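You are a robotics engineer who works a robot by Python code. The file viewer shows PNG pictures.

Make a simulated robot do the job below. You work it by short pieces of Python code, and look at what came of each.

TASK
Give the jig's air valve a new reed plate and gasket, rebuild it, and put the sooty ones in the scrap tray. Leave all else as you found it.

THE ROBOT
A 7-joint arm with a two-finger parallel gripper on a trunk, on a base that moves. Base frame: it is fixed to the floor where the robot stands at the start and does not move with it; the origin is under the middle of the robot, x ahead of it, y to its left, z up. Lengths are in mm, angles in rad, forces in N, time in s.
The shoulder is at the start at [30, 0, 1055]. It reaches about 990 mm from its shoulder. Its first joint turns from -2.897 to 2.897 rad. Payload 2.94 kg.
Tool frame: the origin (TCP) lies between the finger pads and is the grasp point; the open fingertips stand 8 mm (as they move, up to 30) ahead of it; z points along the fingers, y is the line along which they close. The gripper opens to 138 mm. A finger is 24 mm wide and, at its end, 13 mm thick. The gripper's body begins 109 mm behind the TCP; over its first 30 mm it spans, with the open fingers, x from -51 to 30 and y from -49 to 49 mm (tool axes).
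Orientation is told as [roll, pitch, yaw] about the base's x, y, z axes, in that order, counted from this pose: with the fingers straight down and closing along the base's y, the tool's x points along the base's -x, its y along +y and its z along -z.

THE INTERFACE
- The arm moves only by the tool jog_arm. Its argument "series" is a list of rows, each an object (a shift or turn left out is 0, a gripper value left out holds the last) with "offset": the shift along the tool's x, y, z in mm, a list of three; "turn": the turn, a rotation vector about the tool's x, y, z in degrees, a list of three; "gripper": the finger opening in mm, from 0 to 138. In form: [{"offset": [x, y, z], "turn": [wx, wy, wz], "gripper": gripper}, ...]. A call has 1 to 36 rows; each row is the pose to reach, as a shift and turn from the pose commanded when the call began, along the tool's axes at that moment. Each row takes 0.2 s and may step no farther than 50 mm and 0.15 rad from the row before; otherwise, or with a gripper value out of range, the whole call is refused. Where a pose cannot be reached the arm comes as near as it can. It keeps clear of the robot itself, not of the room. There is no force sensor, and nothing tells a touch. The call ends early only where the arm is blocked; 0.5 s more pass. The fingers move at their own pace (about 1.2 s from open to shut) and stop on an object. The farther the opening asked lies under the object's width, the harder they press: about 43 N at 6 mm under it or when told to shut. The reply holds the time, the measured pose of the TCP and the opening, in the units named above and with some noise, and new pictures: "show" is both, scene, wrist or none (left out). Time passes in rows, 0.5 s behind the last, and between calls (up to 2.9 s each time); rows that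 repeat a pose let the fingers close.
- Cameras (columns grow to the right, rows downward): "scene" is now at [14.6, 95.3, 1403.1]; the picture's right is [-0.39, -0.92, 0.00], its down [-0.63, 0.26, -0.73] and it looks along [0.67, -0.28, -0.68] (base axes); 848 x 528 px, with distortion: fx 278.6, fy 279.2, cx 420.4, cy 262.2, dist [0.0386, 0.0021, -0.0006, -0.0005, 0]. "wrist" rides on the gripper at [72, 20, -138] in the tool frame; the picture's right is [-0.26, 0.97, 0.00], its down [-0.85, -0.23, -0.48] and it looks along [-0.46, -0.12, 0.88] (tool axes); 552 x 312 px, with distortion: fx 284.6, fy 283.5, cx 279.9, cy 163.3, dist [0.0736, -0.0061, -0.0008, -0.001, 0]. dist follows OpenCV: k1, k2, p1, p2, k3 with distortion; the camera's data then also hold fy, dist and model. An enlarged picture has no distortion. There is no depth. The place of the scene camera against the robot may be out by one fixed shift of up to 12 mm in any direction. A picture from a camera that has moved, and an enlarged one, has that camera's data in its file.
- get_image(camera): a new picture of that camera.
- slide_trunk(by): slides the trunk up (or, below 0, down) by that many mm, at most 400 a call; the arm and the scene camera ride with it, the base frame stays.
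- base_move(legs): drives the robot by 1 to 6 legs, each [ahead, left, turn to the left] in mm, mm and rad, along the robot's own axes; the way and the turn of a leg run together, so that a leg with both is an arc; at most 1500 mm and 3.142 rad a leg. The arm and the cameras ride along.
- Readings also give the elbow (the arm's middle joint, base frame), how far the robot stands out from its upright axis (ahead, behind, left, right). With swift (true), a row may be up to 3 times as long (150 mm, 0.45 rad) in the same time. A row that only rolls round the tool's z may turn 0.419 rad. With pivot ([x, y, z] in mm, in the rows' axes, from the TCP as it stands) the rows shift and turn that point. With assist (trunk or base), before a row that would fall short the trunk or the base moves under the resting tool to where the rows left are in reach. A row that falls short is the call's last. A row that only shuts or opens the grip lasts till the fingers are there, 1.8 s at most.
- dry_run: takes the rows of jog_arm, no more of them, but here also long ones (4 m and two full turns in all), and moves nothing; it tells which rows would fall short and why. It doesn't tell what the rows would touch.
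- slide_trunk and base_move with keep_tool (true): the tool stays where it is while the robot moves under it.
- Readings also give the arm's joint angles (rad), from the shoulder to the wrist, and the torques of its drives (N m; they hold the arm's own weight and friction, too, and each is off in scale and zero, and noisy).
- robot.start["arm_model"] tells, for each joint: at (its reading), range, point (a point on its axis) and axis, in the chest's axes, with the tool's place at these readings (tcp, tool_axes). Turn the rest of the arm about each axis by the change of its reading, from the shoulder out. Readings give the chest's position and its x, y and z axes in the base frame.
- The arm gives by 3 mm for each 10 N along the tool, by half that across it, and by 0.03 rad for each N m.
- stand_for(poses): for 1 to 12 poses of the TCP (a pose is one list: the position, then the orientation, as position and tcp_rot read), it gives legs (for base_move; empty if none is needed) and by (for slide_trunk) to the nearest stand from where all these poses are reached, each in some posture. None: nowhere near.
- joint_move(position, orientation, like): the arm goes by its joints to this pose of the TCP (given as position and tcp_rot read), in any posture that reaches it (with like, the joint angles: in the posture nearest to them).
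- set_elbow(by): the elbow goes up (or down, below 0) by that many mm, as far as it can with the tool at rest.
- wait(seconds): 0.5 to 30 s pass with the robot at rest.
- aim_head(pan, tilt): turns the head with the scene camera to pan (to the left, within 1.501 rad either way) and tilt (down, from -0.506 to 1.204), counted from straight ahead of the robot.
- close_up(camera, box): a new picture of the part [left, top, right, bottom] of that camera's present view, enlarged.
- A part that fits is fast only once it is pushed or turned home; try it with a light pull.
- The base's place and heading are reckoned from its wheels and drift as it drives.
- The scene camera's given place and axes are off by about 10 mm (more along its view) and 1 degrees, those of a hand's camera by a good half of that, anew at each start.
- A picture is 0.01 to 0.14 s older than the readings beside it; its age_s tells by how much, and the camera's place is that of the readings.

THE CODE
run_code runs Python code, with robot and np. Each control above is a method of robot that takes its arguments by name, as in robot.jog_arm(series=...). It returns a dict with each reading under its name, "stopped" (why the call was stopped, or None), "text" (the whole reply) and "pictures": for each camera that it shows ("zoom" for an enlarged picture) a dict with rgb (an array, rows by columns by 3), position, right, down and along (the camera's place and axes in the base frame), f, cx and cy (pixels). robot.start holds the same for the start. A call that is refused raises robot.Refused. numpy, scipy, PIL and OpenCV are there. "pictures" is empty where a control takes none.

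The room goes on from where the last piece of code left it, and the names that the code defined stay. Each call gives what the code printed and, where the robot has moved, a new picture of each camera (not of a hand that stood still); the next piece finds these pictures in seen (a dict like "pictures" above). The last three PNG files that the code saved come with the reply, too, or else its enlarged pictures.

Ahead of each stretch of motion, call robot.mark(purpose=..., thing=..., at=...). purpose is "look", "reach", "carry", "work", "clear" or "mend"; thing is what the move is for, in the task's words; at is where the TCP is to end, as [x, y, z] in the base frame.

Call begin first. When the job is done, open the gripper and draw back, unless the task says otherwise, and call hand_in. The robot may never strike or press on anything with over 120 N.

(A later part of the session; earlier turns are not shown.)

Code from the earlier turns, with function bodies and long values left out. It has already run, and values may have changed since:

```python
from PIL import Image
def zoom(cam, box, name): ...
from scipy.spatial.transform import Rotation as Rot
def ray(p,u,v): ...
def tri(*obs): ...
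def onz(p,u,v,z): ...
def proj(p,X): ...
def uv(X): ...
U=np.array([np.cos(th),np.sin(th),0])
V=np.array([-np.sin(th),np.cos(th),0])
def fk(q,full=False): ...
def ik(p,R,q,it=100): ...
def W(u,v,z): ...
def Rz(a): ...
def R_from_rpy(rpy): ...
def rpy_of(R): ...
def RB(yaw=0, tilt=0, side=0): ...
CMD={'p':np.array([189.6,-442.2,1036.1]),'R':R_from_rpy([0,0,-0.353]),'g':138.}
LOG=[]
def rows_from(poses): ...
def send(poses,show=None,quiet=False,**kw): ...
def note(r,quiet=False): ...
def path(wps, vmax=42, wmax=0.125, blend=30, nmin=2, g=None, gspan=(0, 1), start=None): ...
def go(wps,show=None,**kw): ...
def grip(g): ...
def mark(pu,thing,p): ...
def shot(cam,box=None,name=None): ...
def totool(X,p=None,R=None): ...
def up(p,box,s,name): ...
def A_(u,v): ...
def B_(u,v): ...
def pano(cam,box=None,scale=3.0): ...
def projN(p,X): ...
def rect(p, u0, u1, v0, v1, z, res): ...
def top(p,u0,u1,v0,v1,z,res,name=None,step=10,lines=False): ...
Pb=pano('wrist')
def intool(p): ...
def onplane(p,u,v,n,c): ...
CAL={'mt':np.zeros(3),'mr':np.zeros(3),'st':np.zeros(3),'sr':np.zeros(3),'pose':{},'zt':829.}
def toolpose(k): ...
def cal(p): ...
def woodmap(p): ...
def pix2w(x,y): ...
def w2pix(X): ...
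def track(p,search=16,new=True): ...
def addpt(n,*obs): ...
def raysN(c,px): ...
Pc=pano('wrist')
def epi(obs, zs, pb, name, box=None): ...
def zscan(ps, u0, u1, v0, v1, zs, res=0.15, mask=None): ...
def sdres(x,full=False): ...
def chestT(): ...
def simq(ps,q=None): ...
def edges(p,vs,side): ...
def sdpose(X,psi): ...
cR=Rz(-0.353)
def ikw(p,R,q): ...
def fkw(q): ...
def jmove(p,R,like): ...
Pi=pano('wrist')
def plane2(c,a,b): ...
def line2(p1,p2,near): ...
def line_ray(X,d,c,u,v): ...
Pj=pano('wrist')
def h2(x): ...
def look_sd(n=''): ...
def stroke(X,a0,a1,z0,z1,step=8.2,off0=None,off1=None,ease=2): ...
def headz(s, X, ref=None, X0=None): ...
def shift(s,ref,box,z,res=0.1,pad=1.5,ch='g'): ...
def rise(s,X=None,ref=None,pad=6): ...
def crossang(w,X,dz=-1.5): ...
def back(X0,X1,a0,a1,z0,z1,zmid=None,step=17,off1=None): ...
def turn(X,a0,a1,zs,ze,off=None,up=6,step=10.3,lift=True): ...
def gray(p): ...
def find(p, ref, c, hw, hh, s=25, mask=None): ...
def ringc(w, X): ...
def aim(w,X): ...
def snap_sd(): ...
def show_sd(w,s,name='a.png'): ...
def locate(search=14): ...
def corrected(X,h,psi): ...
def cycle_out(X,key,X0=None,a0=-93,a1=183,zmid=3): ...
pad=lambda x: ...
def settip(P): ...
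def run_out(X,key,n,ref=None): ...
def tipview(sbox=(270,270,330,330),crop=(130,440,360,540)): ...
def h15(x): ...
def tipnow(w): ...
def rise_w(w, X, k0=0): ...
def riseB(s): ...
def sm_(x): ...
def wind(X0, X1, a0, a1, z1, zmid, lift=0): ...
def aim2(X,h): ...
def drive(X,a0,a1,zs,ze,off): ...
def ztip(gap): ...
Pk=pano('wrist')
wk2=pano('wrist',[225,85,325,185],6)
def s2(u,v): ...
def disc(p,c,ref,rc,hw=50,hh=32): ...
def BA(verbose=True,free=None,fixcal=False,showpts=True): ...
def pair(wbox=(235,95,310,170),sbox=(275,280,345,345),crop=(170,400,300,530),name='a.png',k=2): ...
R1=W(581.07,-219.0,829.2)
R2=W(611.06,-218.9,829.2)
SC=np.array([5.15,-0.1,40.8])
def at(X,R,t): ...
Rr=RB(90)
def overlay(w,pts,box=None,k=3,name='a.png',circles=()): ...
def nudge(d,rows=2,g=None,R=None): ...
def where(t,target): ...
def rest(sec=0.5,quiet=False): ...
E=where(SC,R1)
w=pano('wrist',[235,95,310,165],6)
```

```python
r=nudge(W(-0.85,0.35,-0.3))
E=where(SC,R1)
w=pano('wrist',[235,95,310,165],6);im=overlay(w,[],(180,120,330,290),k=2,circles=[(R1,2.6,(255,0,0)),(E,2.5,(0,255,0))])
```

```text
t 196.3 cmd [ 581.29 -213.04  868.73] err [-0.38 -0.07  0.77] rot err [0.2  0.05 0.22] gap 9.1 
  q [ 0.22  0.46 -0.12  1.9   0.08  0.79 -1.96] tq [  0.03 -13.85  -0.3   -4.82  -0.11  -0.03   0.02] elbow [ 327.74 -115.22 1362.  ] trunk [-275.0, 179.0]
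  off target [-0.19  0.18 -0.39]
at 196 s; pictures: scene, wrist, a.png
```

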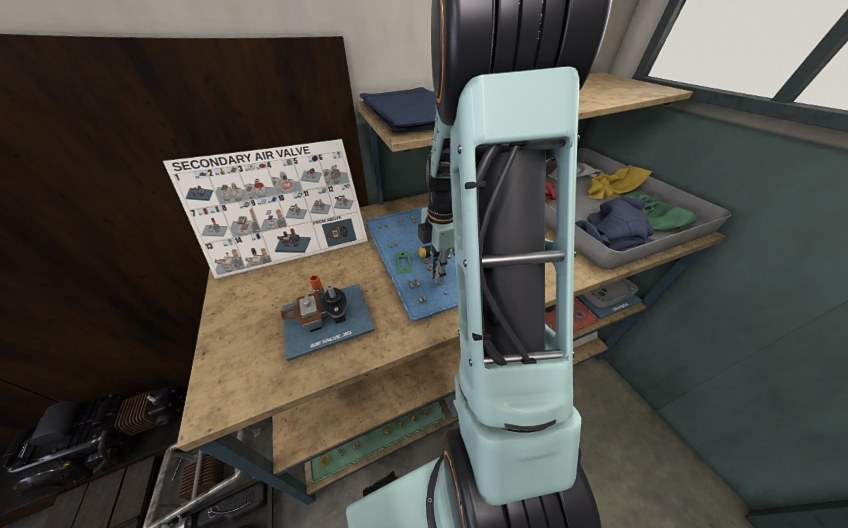

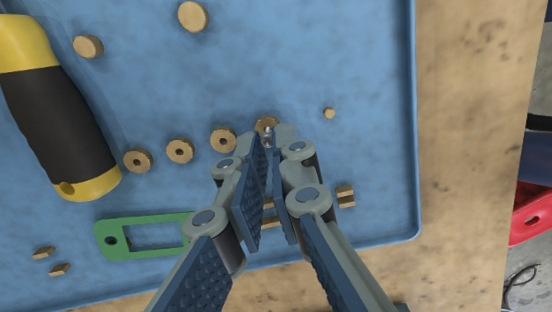

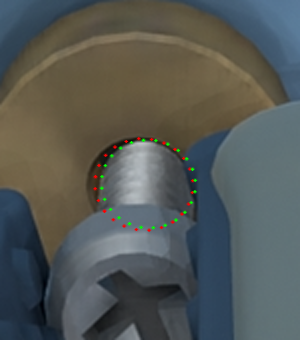

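```python
r=nudge(W(0,0,-5.6),rows=4)
E=where(SC,R1);K_R1=len(LOG)-1
w=pano('wrist',[235,95,310,165],6);im=overlay(w,[],(150,90,350,320),k=2,circles=[(R1,2.6,(255,0,0)),(E+[0,0,18.2],3.2,(0,255,0))])
```

```text
t 197.3 cmd [ 581.29 -213.04  863.13] err [ 0.44 -0.84  1.97] rot err [ 0.11 -0.04  0.22] gap 9.1 
  q [ 0.22  0.46 -0.12  1.9   0.08  0.78 -1.96] tq [  0.37 -13.02  -0.24  -4.34  -0.07   0.14   0.01] elbow [ 328.49 -114.94 1363.3 ] trunk [-275.0, 179.0]
  off target [ 0.04  0.57 -4.83]
at 197 s; pictures: scene, wrist, a.png
```

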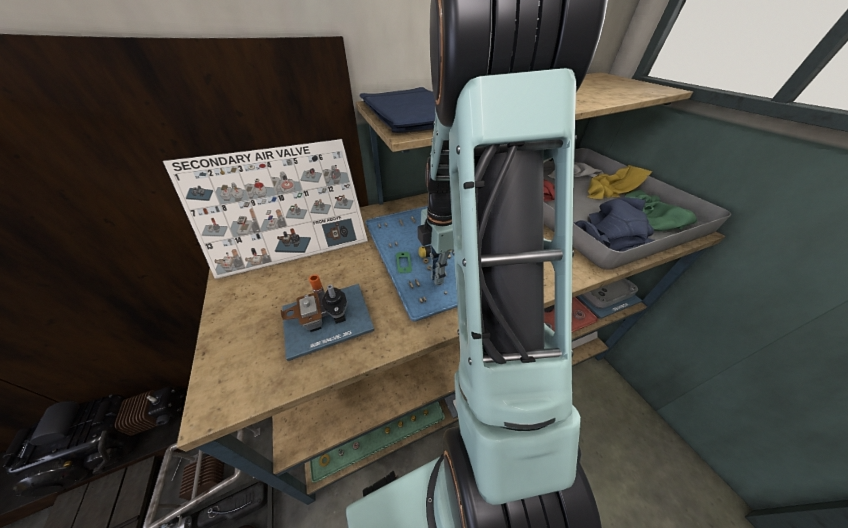

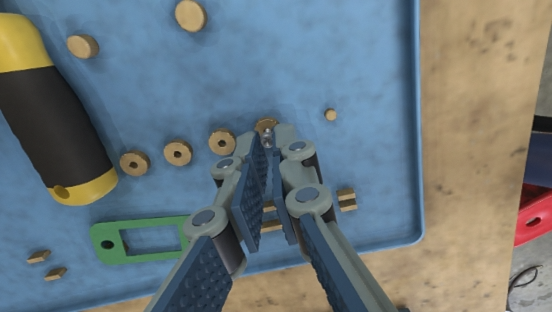

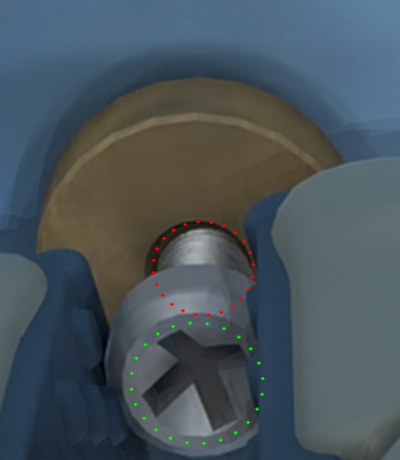

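```python
X,e=tri((cal(Pb),787,549),(cal(Pj),1072.5,87),(cal(Pi),1061,470));print('orange top',uv(X),e);OH=X
print('OD',np.linalg.norm(onz(cal(Pb),751,549,X[2])-onz(cal(Pb),823,549,X[2])))
X,e=tri((cal(Pc),504,540),(cal(Pj),938,272),(cal(Pi),1121,407));print('grey top',uv(X),e);GH=X
c=cal(wk2);print('block corners',[uv(onz(c,u,v,893)) for u,v in [(75,247),(365,175)]])
ims=[top(cal(Pk),535,650,30,165,883,0.2),top(cal(Pj),535,650,30,165,883,0.2)]
Image.fromarray(np.hstack(ims)).save('a.png')
```

```text
orange top [635.76  80.33 912.05] [0.36, 0.19, 0.4]
OD 21.818876044312752
grey top [579.43  50.89 928.63] [0.21, 0.22, 0.03]
block corners [array([557.  , 120.88, 893.  ]), array([556.72,  90.63, 893.  ])]
at 197 s; pictures: a.png
```

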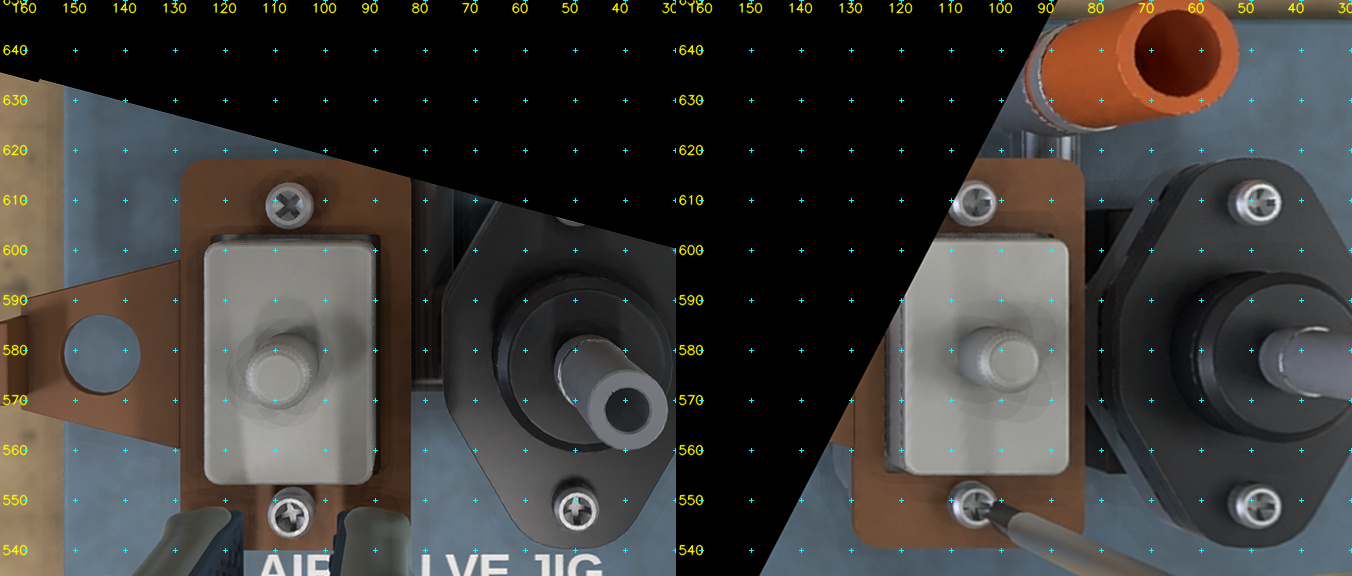

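```python
PUT={'R1':(CMD['p'].copy(),CMD['R'].copy(),toolpose(K_R1))}
p0=CMD['p'].copy();GB=W(614.8,106.6,912.8)
mark('clear','front screw',p0+[0,0,40])
r=send([(p0+[0,0,0.8],Rr,18)],quiet=True)
mark('reach','rear screw',GB)
wps=[(p0+[0,0,50],Rr),(W(585,-130,975),RB(60)),(W(608,90,985),RB(3)),(GB+[0,0,34],RB(0))]
ps=path(wps,blend=40,wmax=0.14,g=14,gspan=(0.4,1))
r=send(ps)
locate(10);tp,tR=toolpose(len(LOG)-1);print(uv(tp-GB))
w,s,f=pair(wbox=(225,75,325,165),sbox=(275,265,345,335),crop=(120,380,300,560))
s1=pano('scene',[405,255,455,300],6);Image.fromarray(s1['rgb'][130:400,250:600]).save('b.png')
```

```text
t 201.6 cmd [614.8 106.6 946.8] err [0.73 0.64 1.6 ] rot err [ 0.08  0.21 -0.31] gap 13.7 
  q [-0.52  0.45 -0.2   1.66  0.1   1.06  0.28] tq [ -0.46 -14.28  -0.81  -5.97  -0.16   0.19   0.02] elbow [ 309.4    12.82 1365.5 ] trunk [-275.0, 179.0]
[ 0.05  0.23 35.85]
at 202 s; pictures: scene, wrist, a.png, b.png
```

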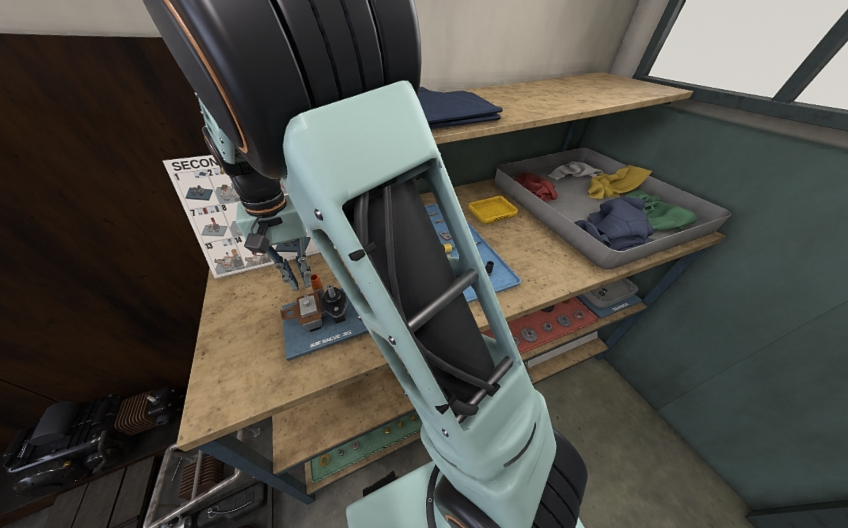

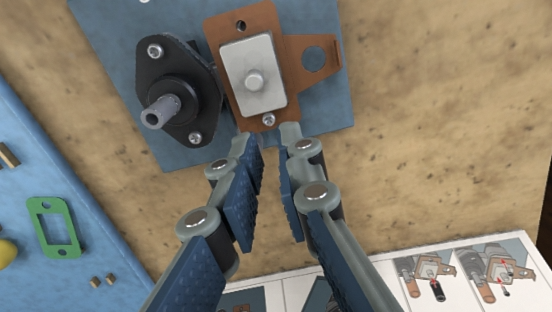

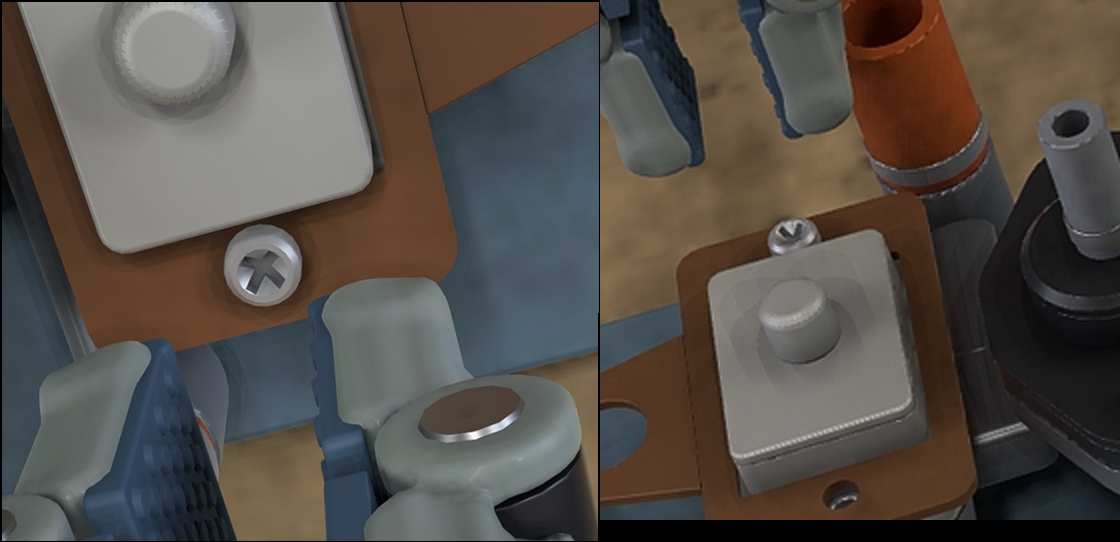

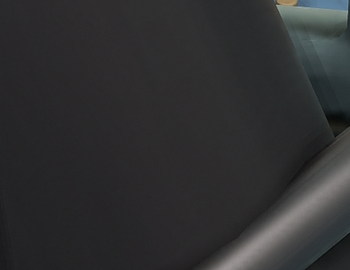

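```python
print('screw',uv(onz(cal(w),262,273,889.8)),'block rear edge',uv(onz(cal(w),250,226,892.5)))
r=go([(CMD['p']+W(0.2,0,-25),RB(0))],vmax=9)
E=where(np.zeros(3),GB)
w,s,f=pair(wbox=(235,90,315,165),sbox=(275,265,345,335),crop=(150,350,330,530),k=2)
```

```text
screw [609.41 106.46 889.8 ] block rear edge [602.83 107.06 892.5 ]
t 203.0 cmd [615.  106.6 921.8] err [-1.44 -1.26  0.6 ] rot err [ 0.08  0.21 -0.2 ] gap 13.7 
  q [-0.51  0.47 -0.2   1.69  0.11  0.99  0.28] tq [ -0.17 -15.3   -0.52  -5.71  -0.09  -0.02   0.05] elbow [ 316.77   19.16 1360.1 ] trunk [-275.0, 179.0]
  off target [-1.37 -0.1   9.89]
at 203 s; pictures: scene, wrist, a.png
```

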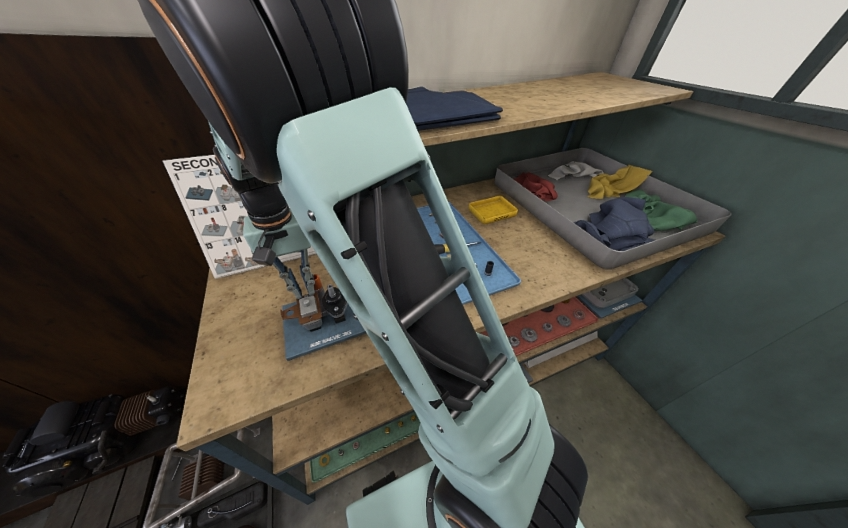

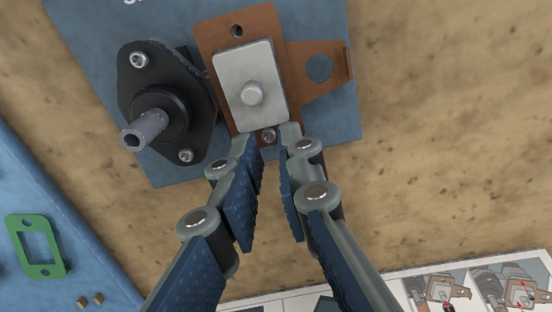

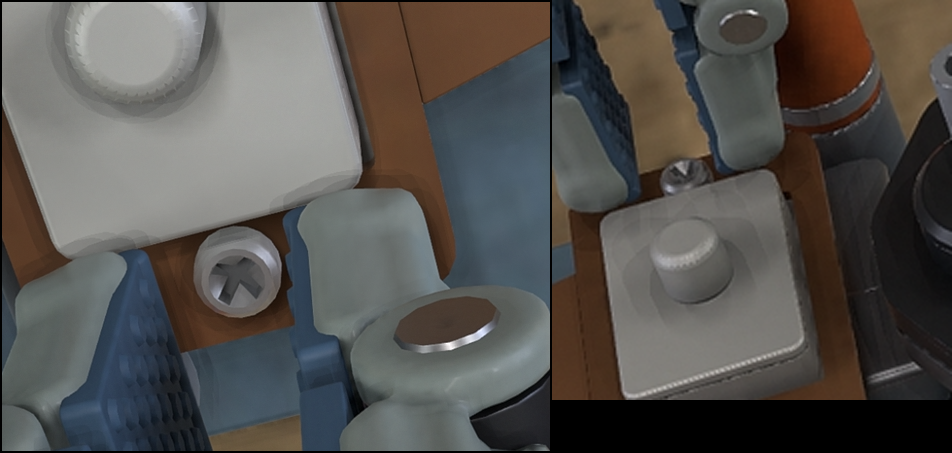

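```python
def jac(q):
    p,R,pts,axs=fk(q,True);J=np.vstack([np.cross(axs,p-pts).T,axs.T]);J[:3]=cR@J[:3];J[3:]=cR@J[3:];return J
np.set_printoptions(precision=1)
for k in range(41,len(LOG)):
    if k not in CAL['pose']: continue
    L=LOG[k];J=jac(L['q']);Ji=np.linalg.pinv(J)
    d=CAL['pose'][k].copy();d[3:]=Rot.from_matrix(L['Rm']@L['R'].T).as_rotvec()
    mv=np.r_[L['p']-LOG[k-1]['p'],Rot.from_matrix(L['R']@LOG[k-1]['R'].T).as_rotvec()]
    print(k,'dev',uv(d[:3]),'joint dev mrad',Ji@d*1000,'| move',Ji@mv*1000,'chest',L['chest'])
np.set_printoptions(precision=2)
Image.fromarray(np.zeros((8,8,3),np.uint8)).save('a.png')
```

```text
42 dev [-1.4 -1.8  0.3] joint dev mrad [ 2.5 -1.9 -0.4  1.5  1.8  5.6 -2.8] | move [  507.4   317.5   750.1  -426.2  1236.2   502.1 -2039.4] chest [  83.5 -106.  1054.4]
43 dev [-0.7 -1.1  0.4] joint dev mrad [ 0.2 -0.3 -0.8 -1.1 -0.1  6.3  1. ] | move [ -7.8  27.3  -4.7   7.6 -12.  -33.5  11.8] chest [  83.3 -106.  1054.3]
44 dev [-0.6 -0.3  1.2] joint dev mrad [ 0.5 -0.7  0.  -2.9  1.9  7.4  0.3] | move [  8.7 -45.5   7.3 -41.1  21.   84.  -17.5] chest [  83.3 -106.  1054.3]
45 dev [-2.  -0.3  1. ] joint dev mrad [ 3.9 -4.1  0.8  3.2  1.6  3.8 -6.2] | move [ 327.3  436.8 -407.4 -436.7  307.9   30.4  684.4] chest [  83.4 -106.  1054.1]
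46 dev [-1.4 -0.5  1.8] joint dev mrad [ 4.8 -5.3  1.5  2.1  1.9  4.1 -8.5] | move [-0.6  9.5  1.  -5.1  1.2 -4.3  1. ] chest [  83.3 -106.  1054. ]
47 dev [-1.1 -0.6  1.8] joint dev mrad [ 4.2 -3.4  1.3 -0.9  1.2  7.1 -7.6] | move [0. 0. 0. 0. 0. 0. 0.] chest [  83.3 -106.  1054. ]
48 dev [-0.2 -0.8  1.8] joint dev mrad [ 4.3 -1.5  1.4 -4.2  1.3  8.6 -7.5] | move [-0.  -0.4  0.1  4.3  0.2 -3.9 -0.3] chest [  83.3 -106.  1054.1]
49 dev [-0.5 -0.7  0.9] joint dev mrad [ 4.4 -0.4  1.5 -2.7  1.6  6.  -7.8] | move [-0.3 -1.5 -0.   3.6 -0.1 -2.1  0.1] chest [  83.3 -106.  1054. ]
50 dev [-0.3 -0.3  2. ] joint dev mrad [ 3.  -3.8  1.3 -1.3  0.8  5.7 -6. ] | move [  1.1  10.    1.2   3.6   1.9 -13.6  -1.6] chest [  83.3 -106.  1054.1]
52 dev [0.1 0.2 1.9] joint dev mrad [ 0.2  0.8 -0.7 -7.   1.5 10.1  4.4] | move [-666.6  284.7 -193.4 -683.1  140.4  421.4 2052.9] chest [  81.8 -105.  1054.5]
53 dev [-1.6 -0.1  0.9] joint dev mrad [-0.6 -2.3 -0.4  0.9  0.9  5.2  3.1] | move [  3.9  33.3   4.7  26.9   8.7 -59.6  -6.9] chest [  81.8 -105.  1054.5]
at 203 s; pictures: a.png
```

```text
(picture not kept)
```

```python
GB=W(615.2,106.5,912.8)
r=nudge(W(2.0,0,0));E=where(np.zeros(3),GB)
if (E-GB)@U>-0.3:
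    d=GB-E;r=nudge(W(0.6+min(0,d@U)*0.5,d@V,d[2]),rows=4);E=where(np.zeros(3),GB)
w,s,f=pair(wbox=(235,90,315,165),sbox=(275,265,345,335),crop=(150,350,330,530),k=2)
```

```text
t 203.6 cmd [617.  106.6 921.8] err [-2.19  0.27  0.8 ] rot err [ 0.08  0.21 -0.2 ] gap 13.9 
  q [-0.51  0.48 -0.2   1.68  0.11  0.99  0.28] tq [  0.31 -15.11  -0.44  -6.64  -0.08  -0.41   0.05] elbow [ 318.48   20.   1358.5 ] trunk [-275.0, 179.0]
  off target [ 0.23 -0.09  9.89]
t 204.6 cmd [617.49 106.69 911.91] err [-2.03  1.05  2.39] rot err [ 0.04  0.11 -0.25] gap 13.4 
  q [-0.51  0.49 -0.2   1.69  0.11  0.97  0.28] tq [  0.36 -14.39  -1.17  -6.42  -0.33  -0.71  -0.01] elbow [ 321.94   22.77 1355.8 ] trunk [-275.0, 179.0]
  off target [0.59 0.97 1.2 ]
at 205 s; pictures: scene, wrist, a.png
```

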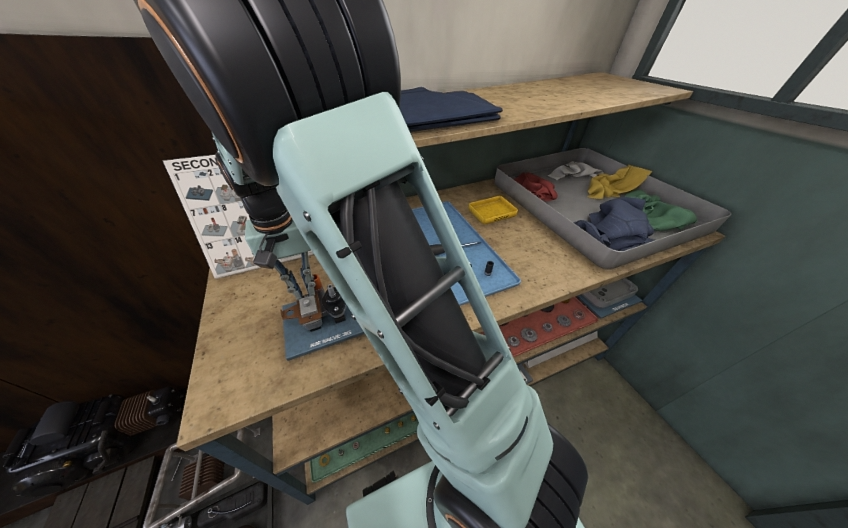

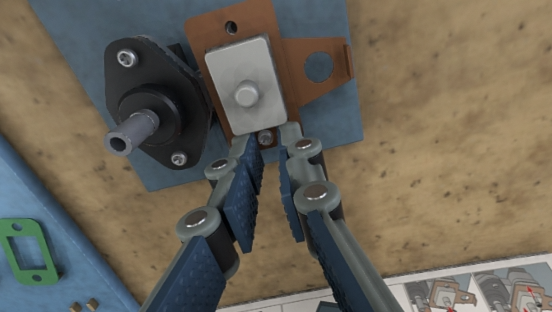

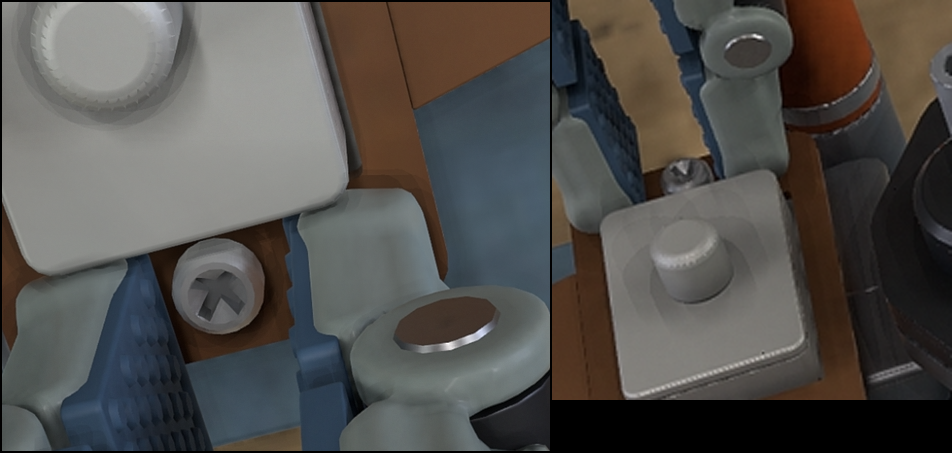

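```python
p1=CMD['p']+W(-1.2,-0.3,-0.8)
r=send([(p1,RB(0),None),(p1,RB(0),0)]);E=where(np.zeros(3),GB);K_GB=len(LOG)-1
wB0,sB0,f=pair(wbox=(235,90,315,165),sbox=(275,265,345,335),crop=(150,350,330,530),name='b.png')
if abs(r['finger_gap']-9.1)<0.6:
    mark('carry','rear screw',W(611,-219,870))
    r=go([(p1+[0,0,36],RB(0))],vmax=8)
    locate(8);wB1,sB1,f=pair(wbox=(230,80,310,160),sbox=(275,260,345,330),crop=(130,370,300,520));tp,tR=toolpose(len(LOG)-1);print('tcp',uv(tp))
```

```text
t 205.4 cmd [616.29 106.39 911.11] err [-0.34 -1.45  1.79] rot err [ 0.05 -0.02  0.03] gap 8.8 
  q [-0.51  0.49 -0.19  1.7   0.11  0.96  0.27] tq [  0.35 -15.07  -0.52  -5.87  -0.12   0.22  -0.04] elbow [ 319.2    18.35 1357.1 ] trunk [-275.0, 179.0]
  off target [ 1.01 -0.18 -0.38]
t 207.1 cmd [616.29 106.39 947.11] err [-0.78 -0.54  2.19] rot err [0.09 0.09 0.03] gap 8.8 
  q [-0.51  0.45 -0.2   1.66  0.1   1.05  0.28] tq [  0.01 -14.9   -0.61  -6.25  -0.09   0.14   0.02] elbow [ 307.68   14.32 1366.8 ] trunk [-275.0, 179.0]
tcp [615.58 105.62 948.41]
at 207 s; pictures: scene, wrist, b.png, a.png
```

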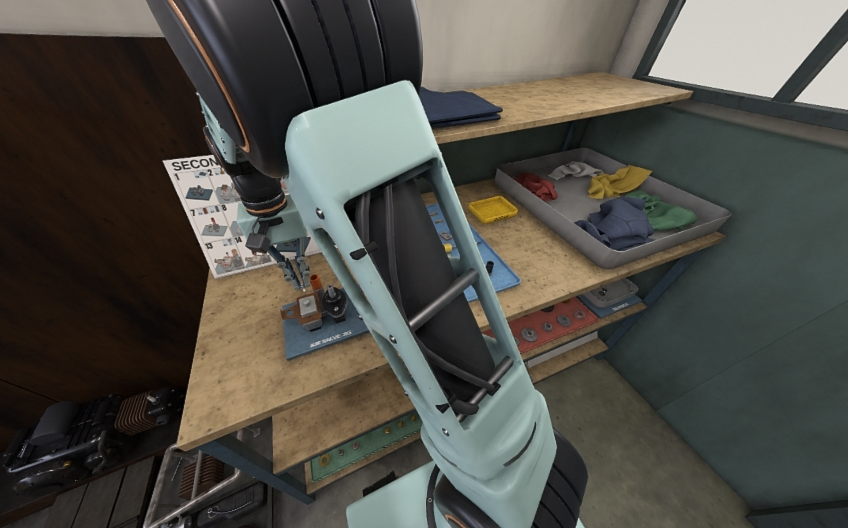

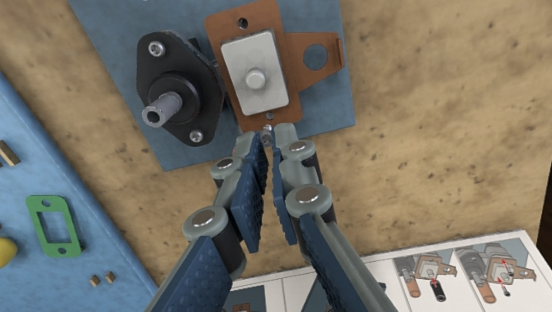

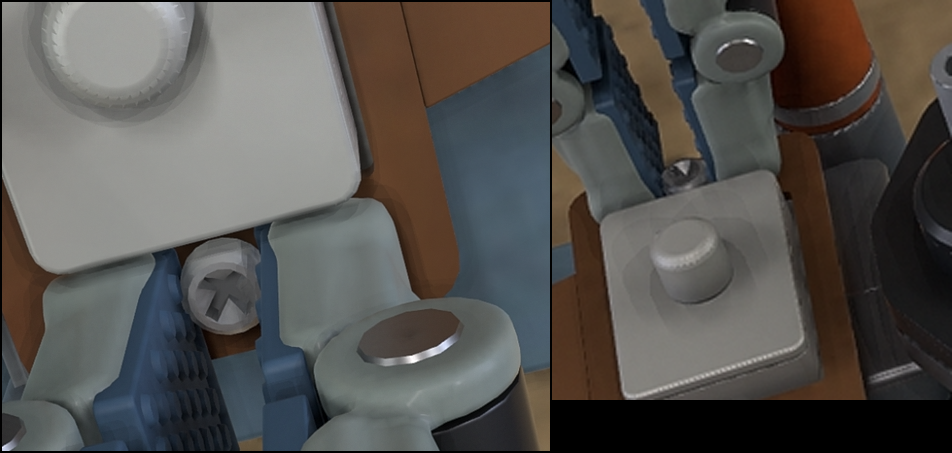

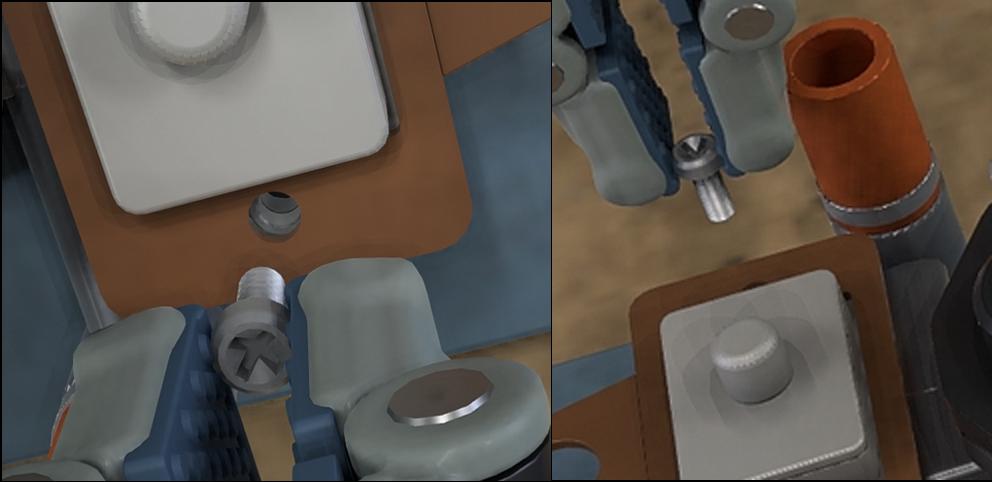

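```python
SCB=onz(intool(wB1),261.5,288,40.4);print(SCB)
def servo(t,target,tol=0.35,zlo=0.2,zhi=1.6,zaim=0.9,n=5):
    for i in range(n+1):
        E=where(t,target);d=target-E
        if np.linalg.norm(d[:2])<tol and -d[2]<zhi+2: return True,E
        if i==n: return False,E
        dz=0 if zlo<-d[2]<zhi else d[2]+zaim
        nudge(np.r_[d[:2],dz],rows=2 if abs(dz)<5 else 3)
Rr=RB(0)
wps=[(W(612,90,990),Rr),(W(617,-170,950),Rr),(at(R2+[0,0,30],Rr,SCB),Rr)]
ps=path(wps,blend=40)[:-1];ps+=path([(at(R2+W(0.8,0.3,1.5),Rr,SCB),Rr)],start=ps[-1][:2],vmax=10)
r=send(ps)
ok,E=servo(SCB,R2,n=3)
w=pano('wrist',[235,95,310,165],6);im=overlay(w,[],(180,110,330,280),k=2,circles=[(R2,2.6,(255,0,0)),(E,2.5,(0,255,0))]);print(ok)
```

```text
[ 6.86 -0.08 40.4 ]
t 211.0 cmd [ 618.72 -218.52  871.1 ] err [-0.5   1.33  1.2 ] rot err [0.09 0.09 0.03] gap 8.8 
  q [ 0.05  0.55 -0.32  1.76  0.22  0.87 -0.47] tq [ -0.44 -15.13  -1.49  -5.45  -0.16   0.11   0.06] elbow [ 359.92  -89.74 1344.4 ] trunk [-275.0, 179.0]
  off target [0.08 0.79 2.66]
t 211.7 cmd [ 618.64 -219.31  869.34] err [-1.54 -0.63  0.06] rot err [ 0.05 -0.02  0.03] gap 8.8 
  q [ 0.06  0.55 -0.32  1.76  0.22  0.86 -0.48] tq [ -0.2  -15.01  -1.58  -4.94  -0.18   0.03   0.09] elbow [ 359.35  -94.85 1345.3 ] trunk [-275.0, 179.0]
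  off target [-0.22 -0.38  0.18]
t 212.3 cmd [ 618.86 -218.93  870.06] err [-1.23 -0.72  0.14] rot err [0.09 0.09 0.03] gap 8.8 
  q [ 0.06  0.55 -0.32  1.76  0.22  0.86 -0.48] tq [ -0.44 -15.44  -1.6   -5.75  -0.14   0.16   0.08] elbow [ 358.17  -93.37 1345.8 ] trunk [-275.0, 179.0]
  off target [-0.41 -0.38  1.12]
t 213.1 cmd [ 619.27 -218.55  870.06] err [-1.67  0.71  0.84] rot err [0.09 0.09 0.03] gap 8.8 
  q [ 0.05  0.55 -0.32  1.76  0.22  0.87 -0.47] tq [ -0.2  -14.85  -1.19  -5.64  -0.11   0.08   0.02] elbow [ 358.17  -93.37 1345.8 ] trunk [-275.0, 179.0]
  off target [0.05 0.63 1.54]
False
at 213 s; pictures: scene, wrist, a.png
```

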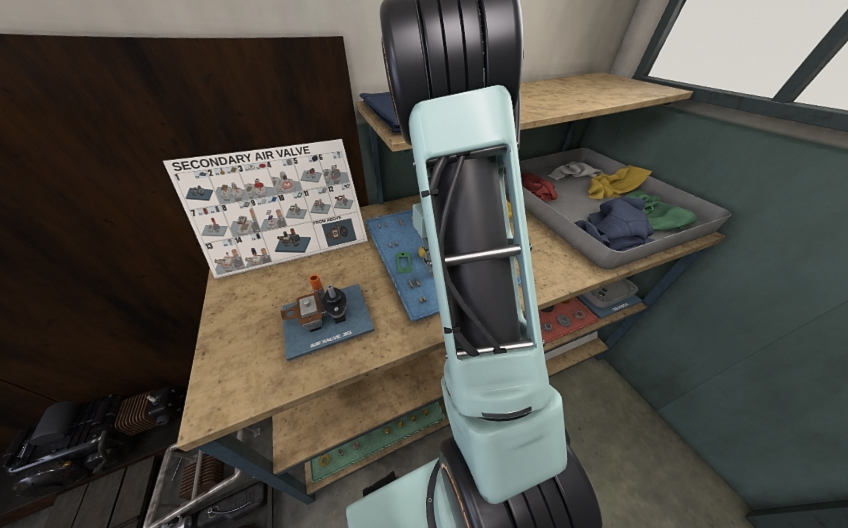

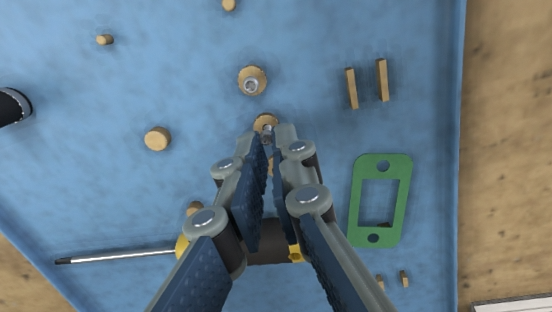

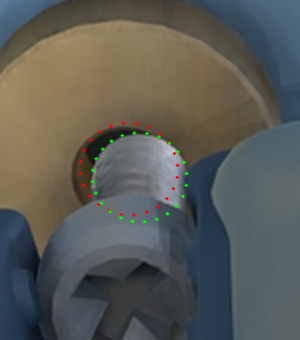

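```python
p0=CMD['p'].copy()
r=send([(p0+W(0,-0.8,-0.6),Rr,None),(p0+W(0,-0.8,-2.2),Rr,None),(p0+W(0,-0.8,-3.8),Rr,None)])
E=where(SCB,R2)
w=pano('wrist',[235,95,310,165],6);im=overlay(w,[],(180,110,330,280),k=2,circles=[(R2,2.6,(255,0,0)),(E,2.5,(0,255,0))])
```

```text
t 213.9 cmd [ 619.27 -219.35  866.26] err [-0.86 -0.12  0.24] rot err [0.09 0.09 0.03] gap 8.8 
  q [ 0.06  0.56 -0.32  1.76  0.22  0.86 -0.48] tq [  0.08 -15.46  -1.47  -4.96  -0.08  -0.01   0.02] elbow [ 362.35  -92.57 1340.  ] trunk [-275.0, 179.0]
  off target [ 0.45 -0.6  -2.9 ]
at 214 s; pictures: scene, wrist, a.png
```

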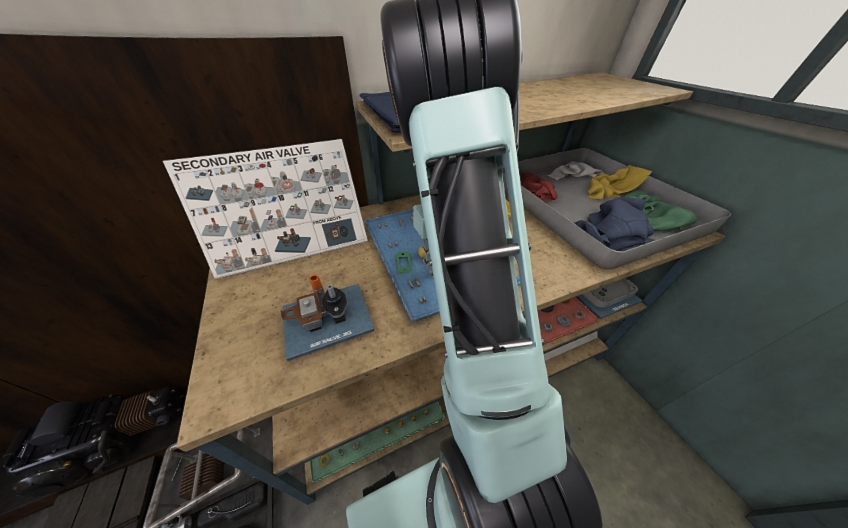

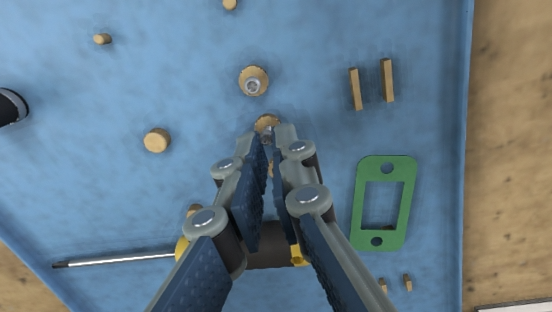

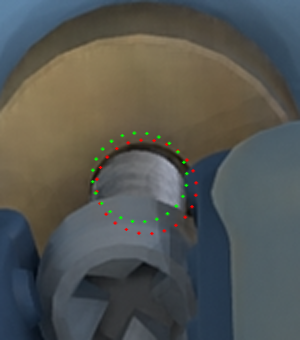

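```python
r=nudge(W(-0.2,0.2,-2.2));locate(8)
PUT['R2']=(CMD['p'].copy(),CMD['R'].copy(),toolpose(len(LOG)-1))
wg1=pano('wrist',[335,145,430,260],6);we1=pano('wrist',[335,50,410,120],6)
p0=CMD['p'].copy();GT=W(579.3,159.3,913)
mark('clear','rear screw',p0+[0,0,40])
r=send([(p0,Rr,18)],quiet=True)
mark('reach','bracket',GT)
wps=[(p0+[0,0,55],Rr),(W(600,-100,985),Rr),(W(581,140,985),Rr),(GT+[0,0,35],Rr)]
ps=path(wps,blend=40,g=13,gspan=(0.4,1))[:-1];ps+=path([(GT+[0,0,16],Rr)],start=ps[-1][:2],vmax=12)
r=send(ps)
locate(10);tp,tR=toolpose(len(LOG)-1);print(uv(tp-GT))
w,s,f=pair(wbox=(215,85,325,165),sbox=(255,280,335,345),crop=(130,380,260,520),name='a.png')
Image.fromarray(np.hstack([wg1['rgb'][:600],np.pad(we1['rgb'],((0,600-we1['rgb'].shape[0]),(0,0),(0,0)))])).save('b.png')
```

```text
t 214.6 cmd [ 619.07 -219.15  864.06] err [0.64 0.8  0.74] rot err [0.09 0.09 0.03] gap 8.8 
  q [ 0.06  0.56 -0.32  1.76  0.22  0.85 -0.48] tq [  0.07 -14.4   -1.48  -5.19  -0.12   0.23   0.08] elbow [ 363.89  -96.17 1341.7 ] trunk [-275.0, 179.0]
t 219.2 cmd [579.3 159.3 929. ] err [-1.41 -1.02  0.3 ] rot err [ 0.25  0.34 -0.14] gap 12.8 
  q [-0.61  0.43 -0.15  1.72  0.08  0.99  0.42] tq [ -0.13 -14.83  -0.6   -5.59  -0.06   0.01   0.  ] elbow [ 295.94   29.72 1366.  ] trunk [-275.0, 179.0]
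[-1.06 -0.51 17.83]
at 219 s; pictures: scene, wrist, a.png, b.png
```

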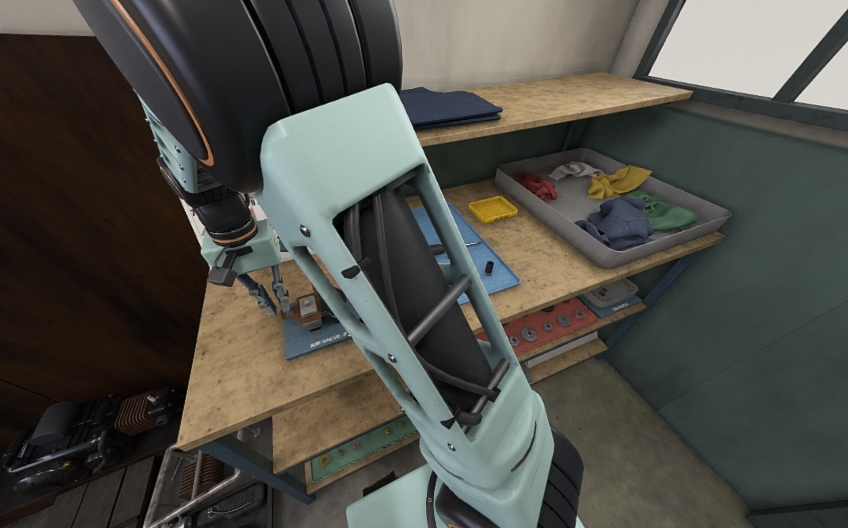

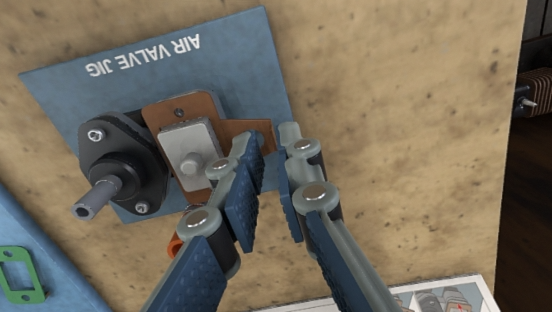

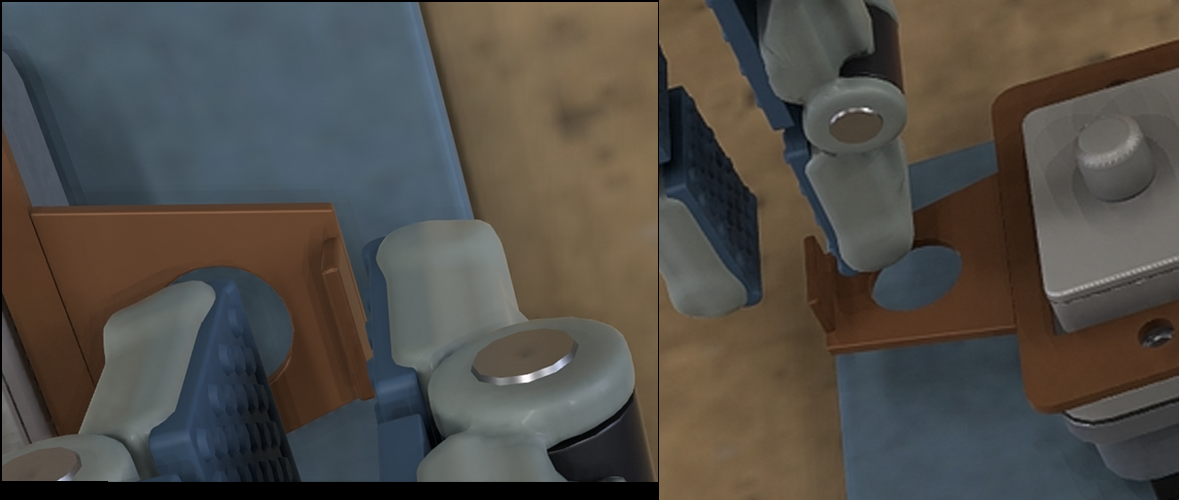

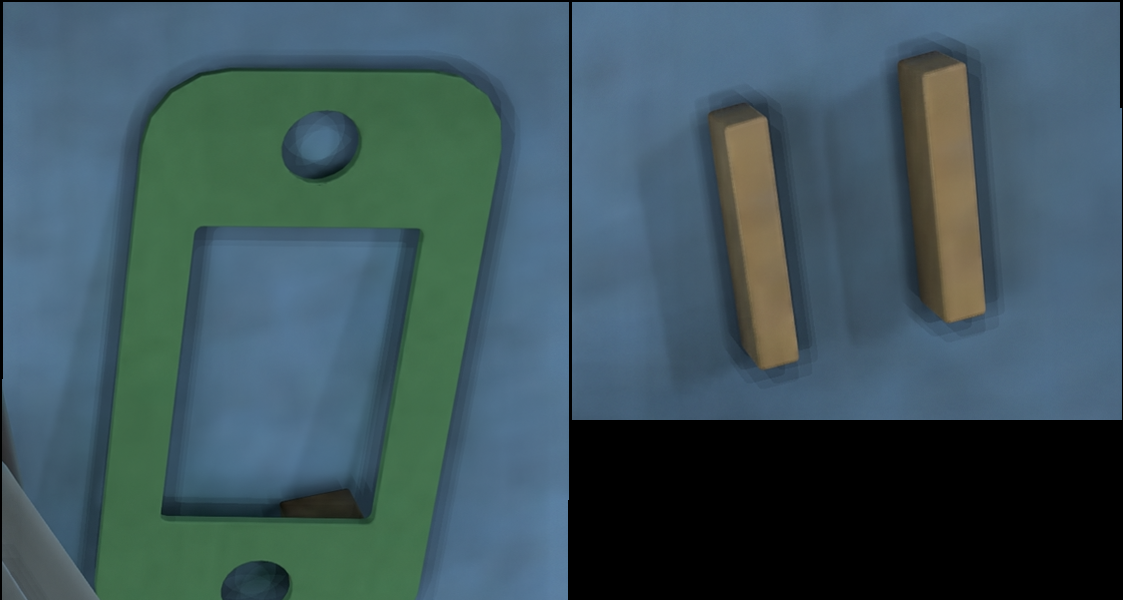

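```python
X,e=tri((cal(w),331,270),(cal(s),*f(812,300)));print('tab near top',uv(X),e)
X2,e=tri((cal(w),364,358),(cal(s),*f(809,238)));print('tab far top',uv(X2),e)
GT=W(579.3,(X@V+X2@V)/2,913.2);d=GT-tp;print(uv(d))
p1=CMD['p']+d+[0,0,0.6]
ps=path([(p1,Rr)],vmax=7)+[(p1,Rr,0)]
r=send(ps);E=where(np.zeros(3),GT);K_GT=len(LOG)-1
wT0=pano('wrist',[120,80,300,215],4)
mark('carry','bracket',W(540,290,850))
r=go([(p1+[0,0,30],Rr)],vmax=8)
locate(8);wT1=pano('wrist',[120,80,300,215],4);s=pano('scene',[255,280,345,345],6)
Image.fromarray(np.hstack([wT0['rgb'],wT1['rgb']])).save('a.png');Image.fromarray(s['rgb'][60:420,200:640]).save('b.png')
```

```text
tab near top [572.1  160.25 892.69] [0.06, 0.06]
tab far top [582.57 160.13 895.66] [1.58, 1.58]
[  1.06   1.4  -17.63]
t 221.2 cmd [580.36 160.7  911.97] err [-0.17 -1.15  1.13] rot err [-0.16  0.06 -0.14] gap 1.8 
  q [-0.61  0.46 -0.15  1.74  0.08  0.94  0.42] tq [ -0.12 -14.6   -0.42  -5.71  -0.05   0.03   0.02] elbow [ 302.12   32.63 1361.1 ] trunk [-275.0, 179.0]
  off target [-0.31 -0.29 -0.71]
t 222.7 cmd [580.36 160.7  941.97] err [-1.33  0.56  1.73] rot err [-0.01  0.13 -0.14] gap 1.8 
  q [-0.61  0.42 -0.15  1.71  0.07  1.02  0.43] tq [ -0.56 -14.84  -0.3   -5.8   -0.19   0.08   0.05] elbow [ 289.89   27.06 1369.3 ] trunk [-275.0, 179.0]
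at 223 s; pictures: scene, wrist, a.png, b.png
```

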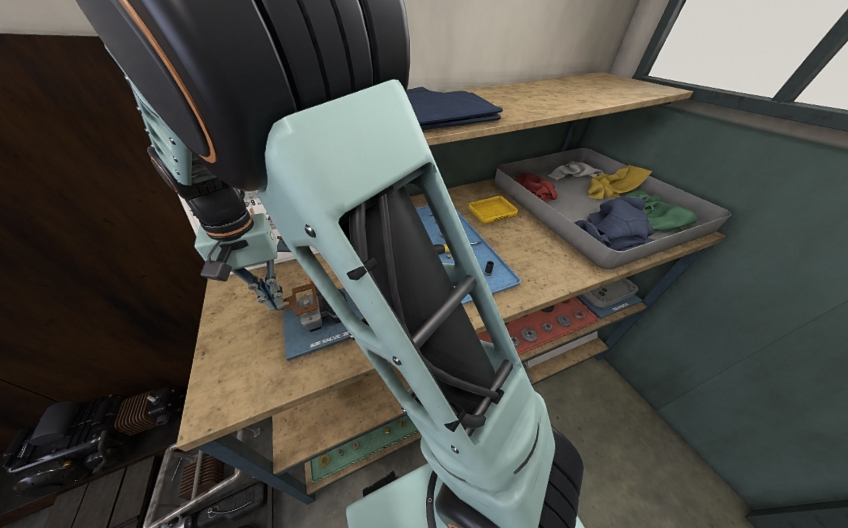

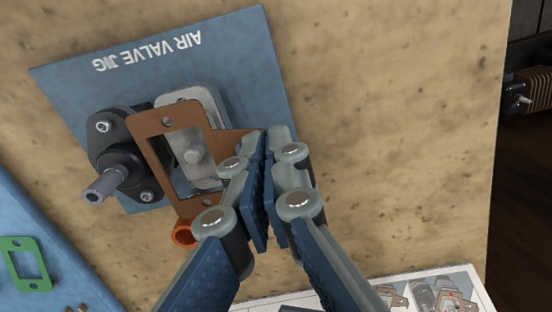

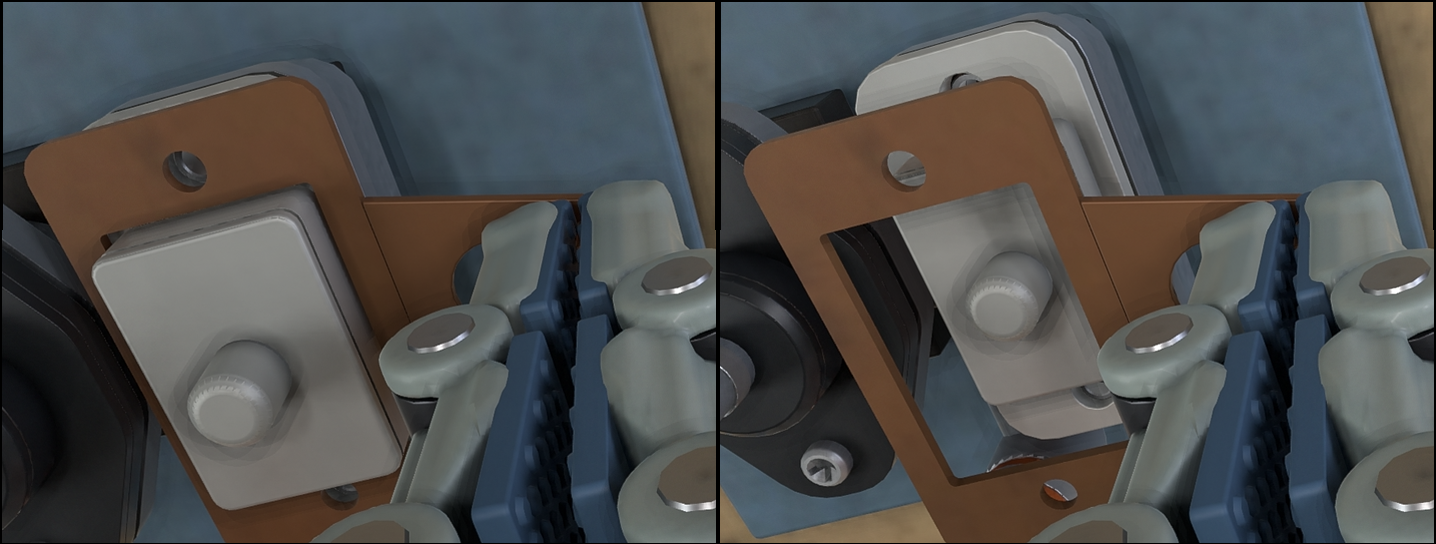

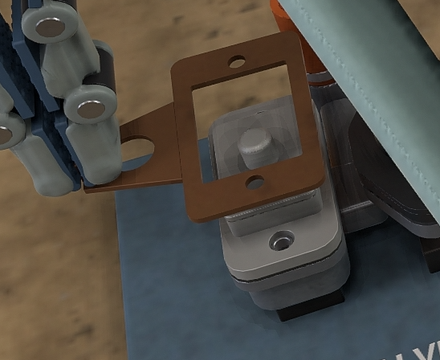

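```python
PB=W(535,275,850.2)
mark('carry','bracket',PB)
wps=[(W(570,200,950),Rr),(W(537,272,925),Rr),(PB+[0,0,20],Rr)]
ps=path(wps,blend=30)[:-1];ps+=path([(PB,Rr)],start=ps[-1][:2],vmax=8)
r=send(ps);locate(10);PUT['bracket']=(CMD['p'].copy(),CMD['R'].copy(),toolpose(len(LOG)-1));print(uv(PUT['bracket'][2][0]))
wT2=pano('wrist',[120,80,300,215],4)
GC=W(579.4,106.4,913.5)
mark('clear','bracket',PB+[0,0,40])
r=send([(PB+[0,0,0.5],Rr,14)],quiet=True)
mark('reach','cover',GC)
wps=[(PB+[0,0,60],Rr),(W(560,200,965),Rr),(W(579,110,975),Rr),(GC+[0,0,26],Rr)]
ps=path(wps,blend=30,g=42,gspan=(0.3,1),vmax=38)
r=send(ps)
locate(10);tp,tR=toolpose(len(LOG)-1);print(uv(tp-GC))
wC=pano('wrist',[215,45,335,170],6);s=pano('scene',[225,285,345,365],5)
Image.fromarray(top(cal(wC),535,625,75,140,881,0.125)).save('a.png');Image.fromarray(s['rgb']).save('b.png')
```

```text
t 225.5 cmd [535.  275.  850.2] err [-0.07  0.34  0.9 ] rot err [-0.16  0.06 -0.14] gap 1.8 
  q [-0.79  0.62 -0.09  1.68  0.07  0.85  0.68] tq [ -0.25 -15.69  -0.3   -4.56  -0.06  -0.1    0.01] elbow [ 312.26   94.54 1328.2 ] trunk [-275.0, 179.0]
[534.69 274.77 850.89]
t 228.6 cmd [579.4 106.4 939.5] err [-0.66  0.62  1.5 ] rot err [-0.11 -0.14 -0.03] gap 42.2 
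  q [-0.52  0.36 -0.16  1.8   0.07  0.98  0.33] tq [ -0.24 -14.24  -0.43  -5.77  -0.16   0.04   0.07] elbow [ 284.88    4.76 1380.2 ] trunk [-275.0, 179.0]
[-0.7  -0.17 26.72]
at 229 s; pictures: scene, wrist, a.png, b.png
```

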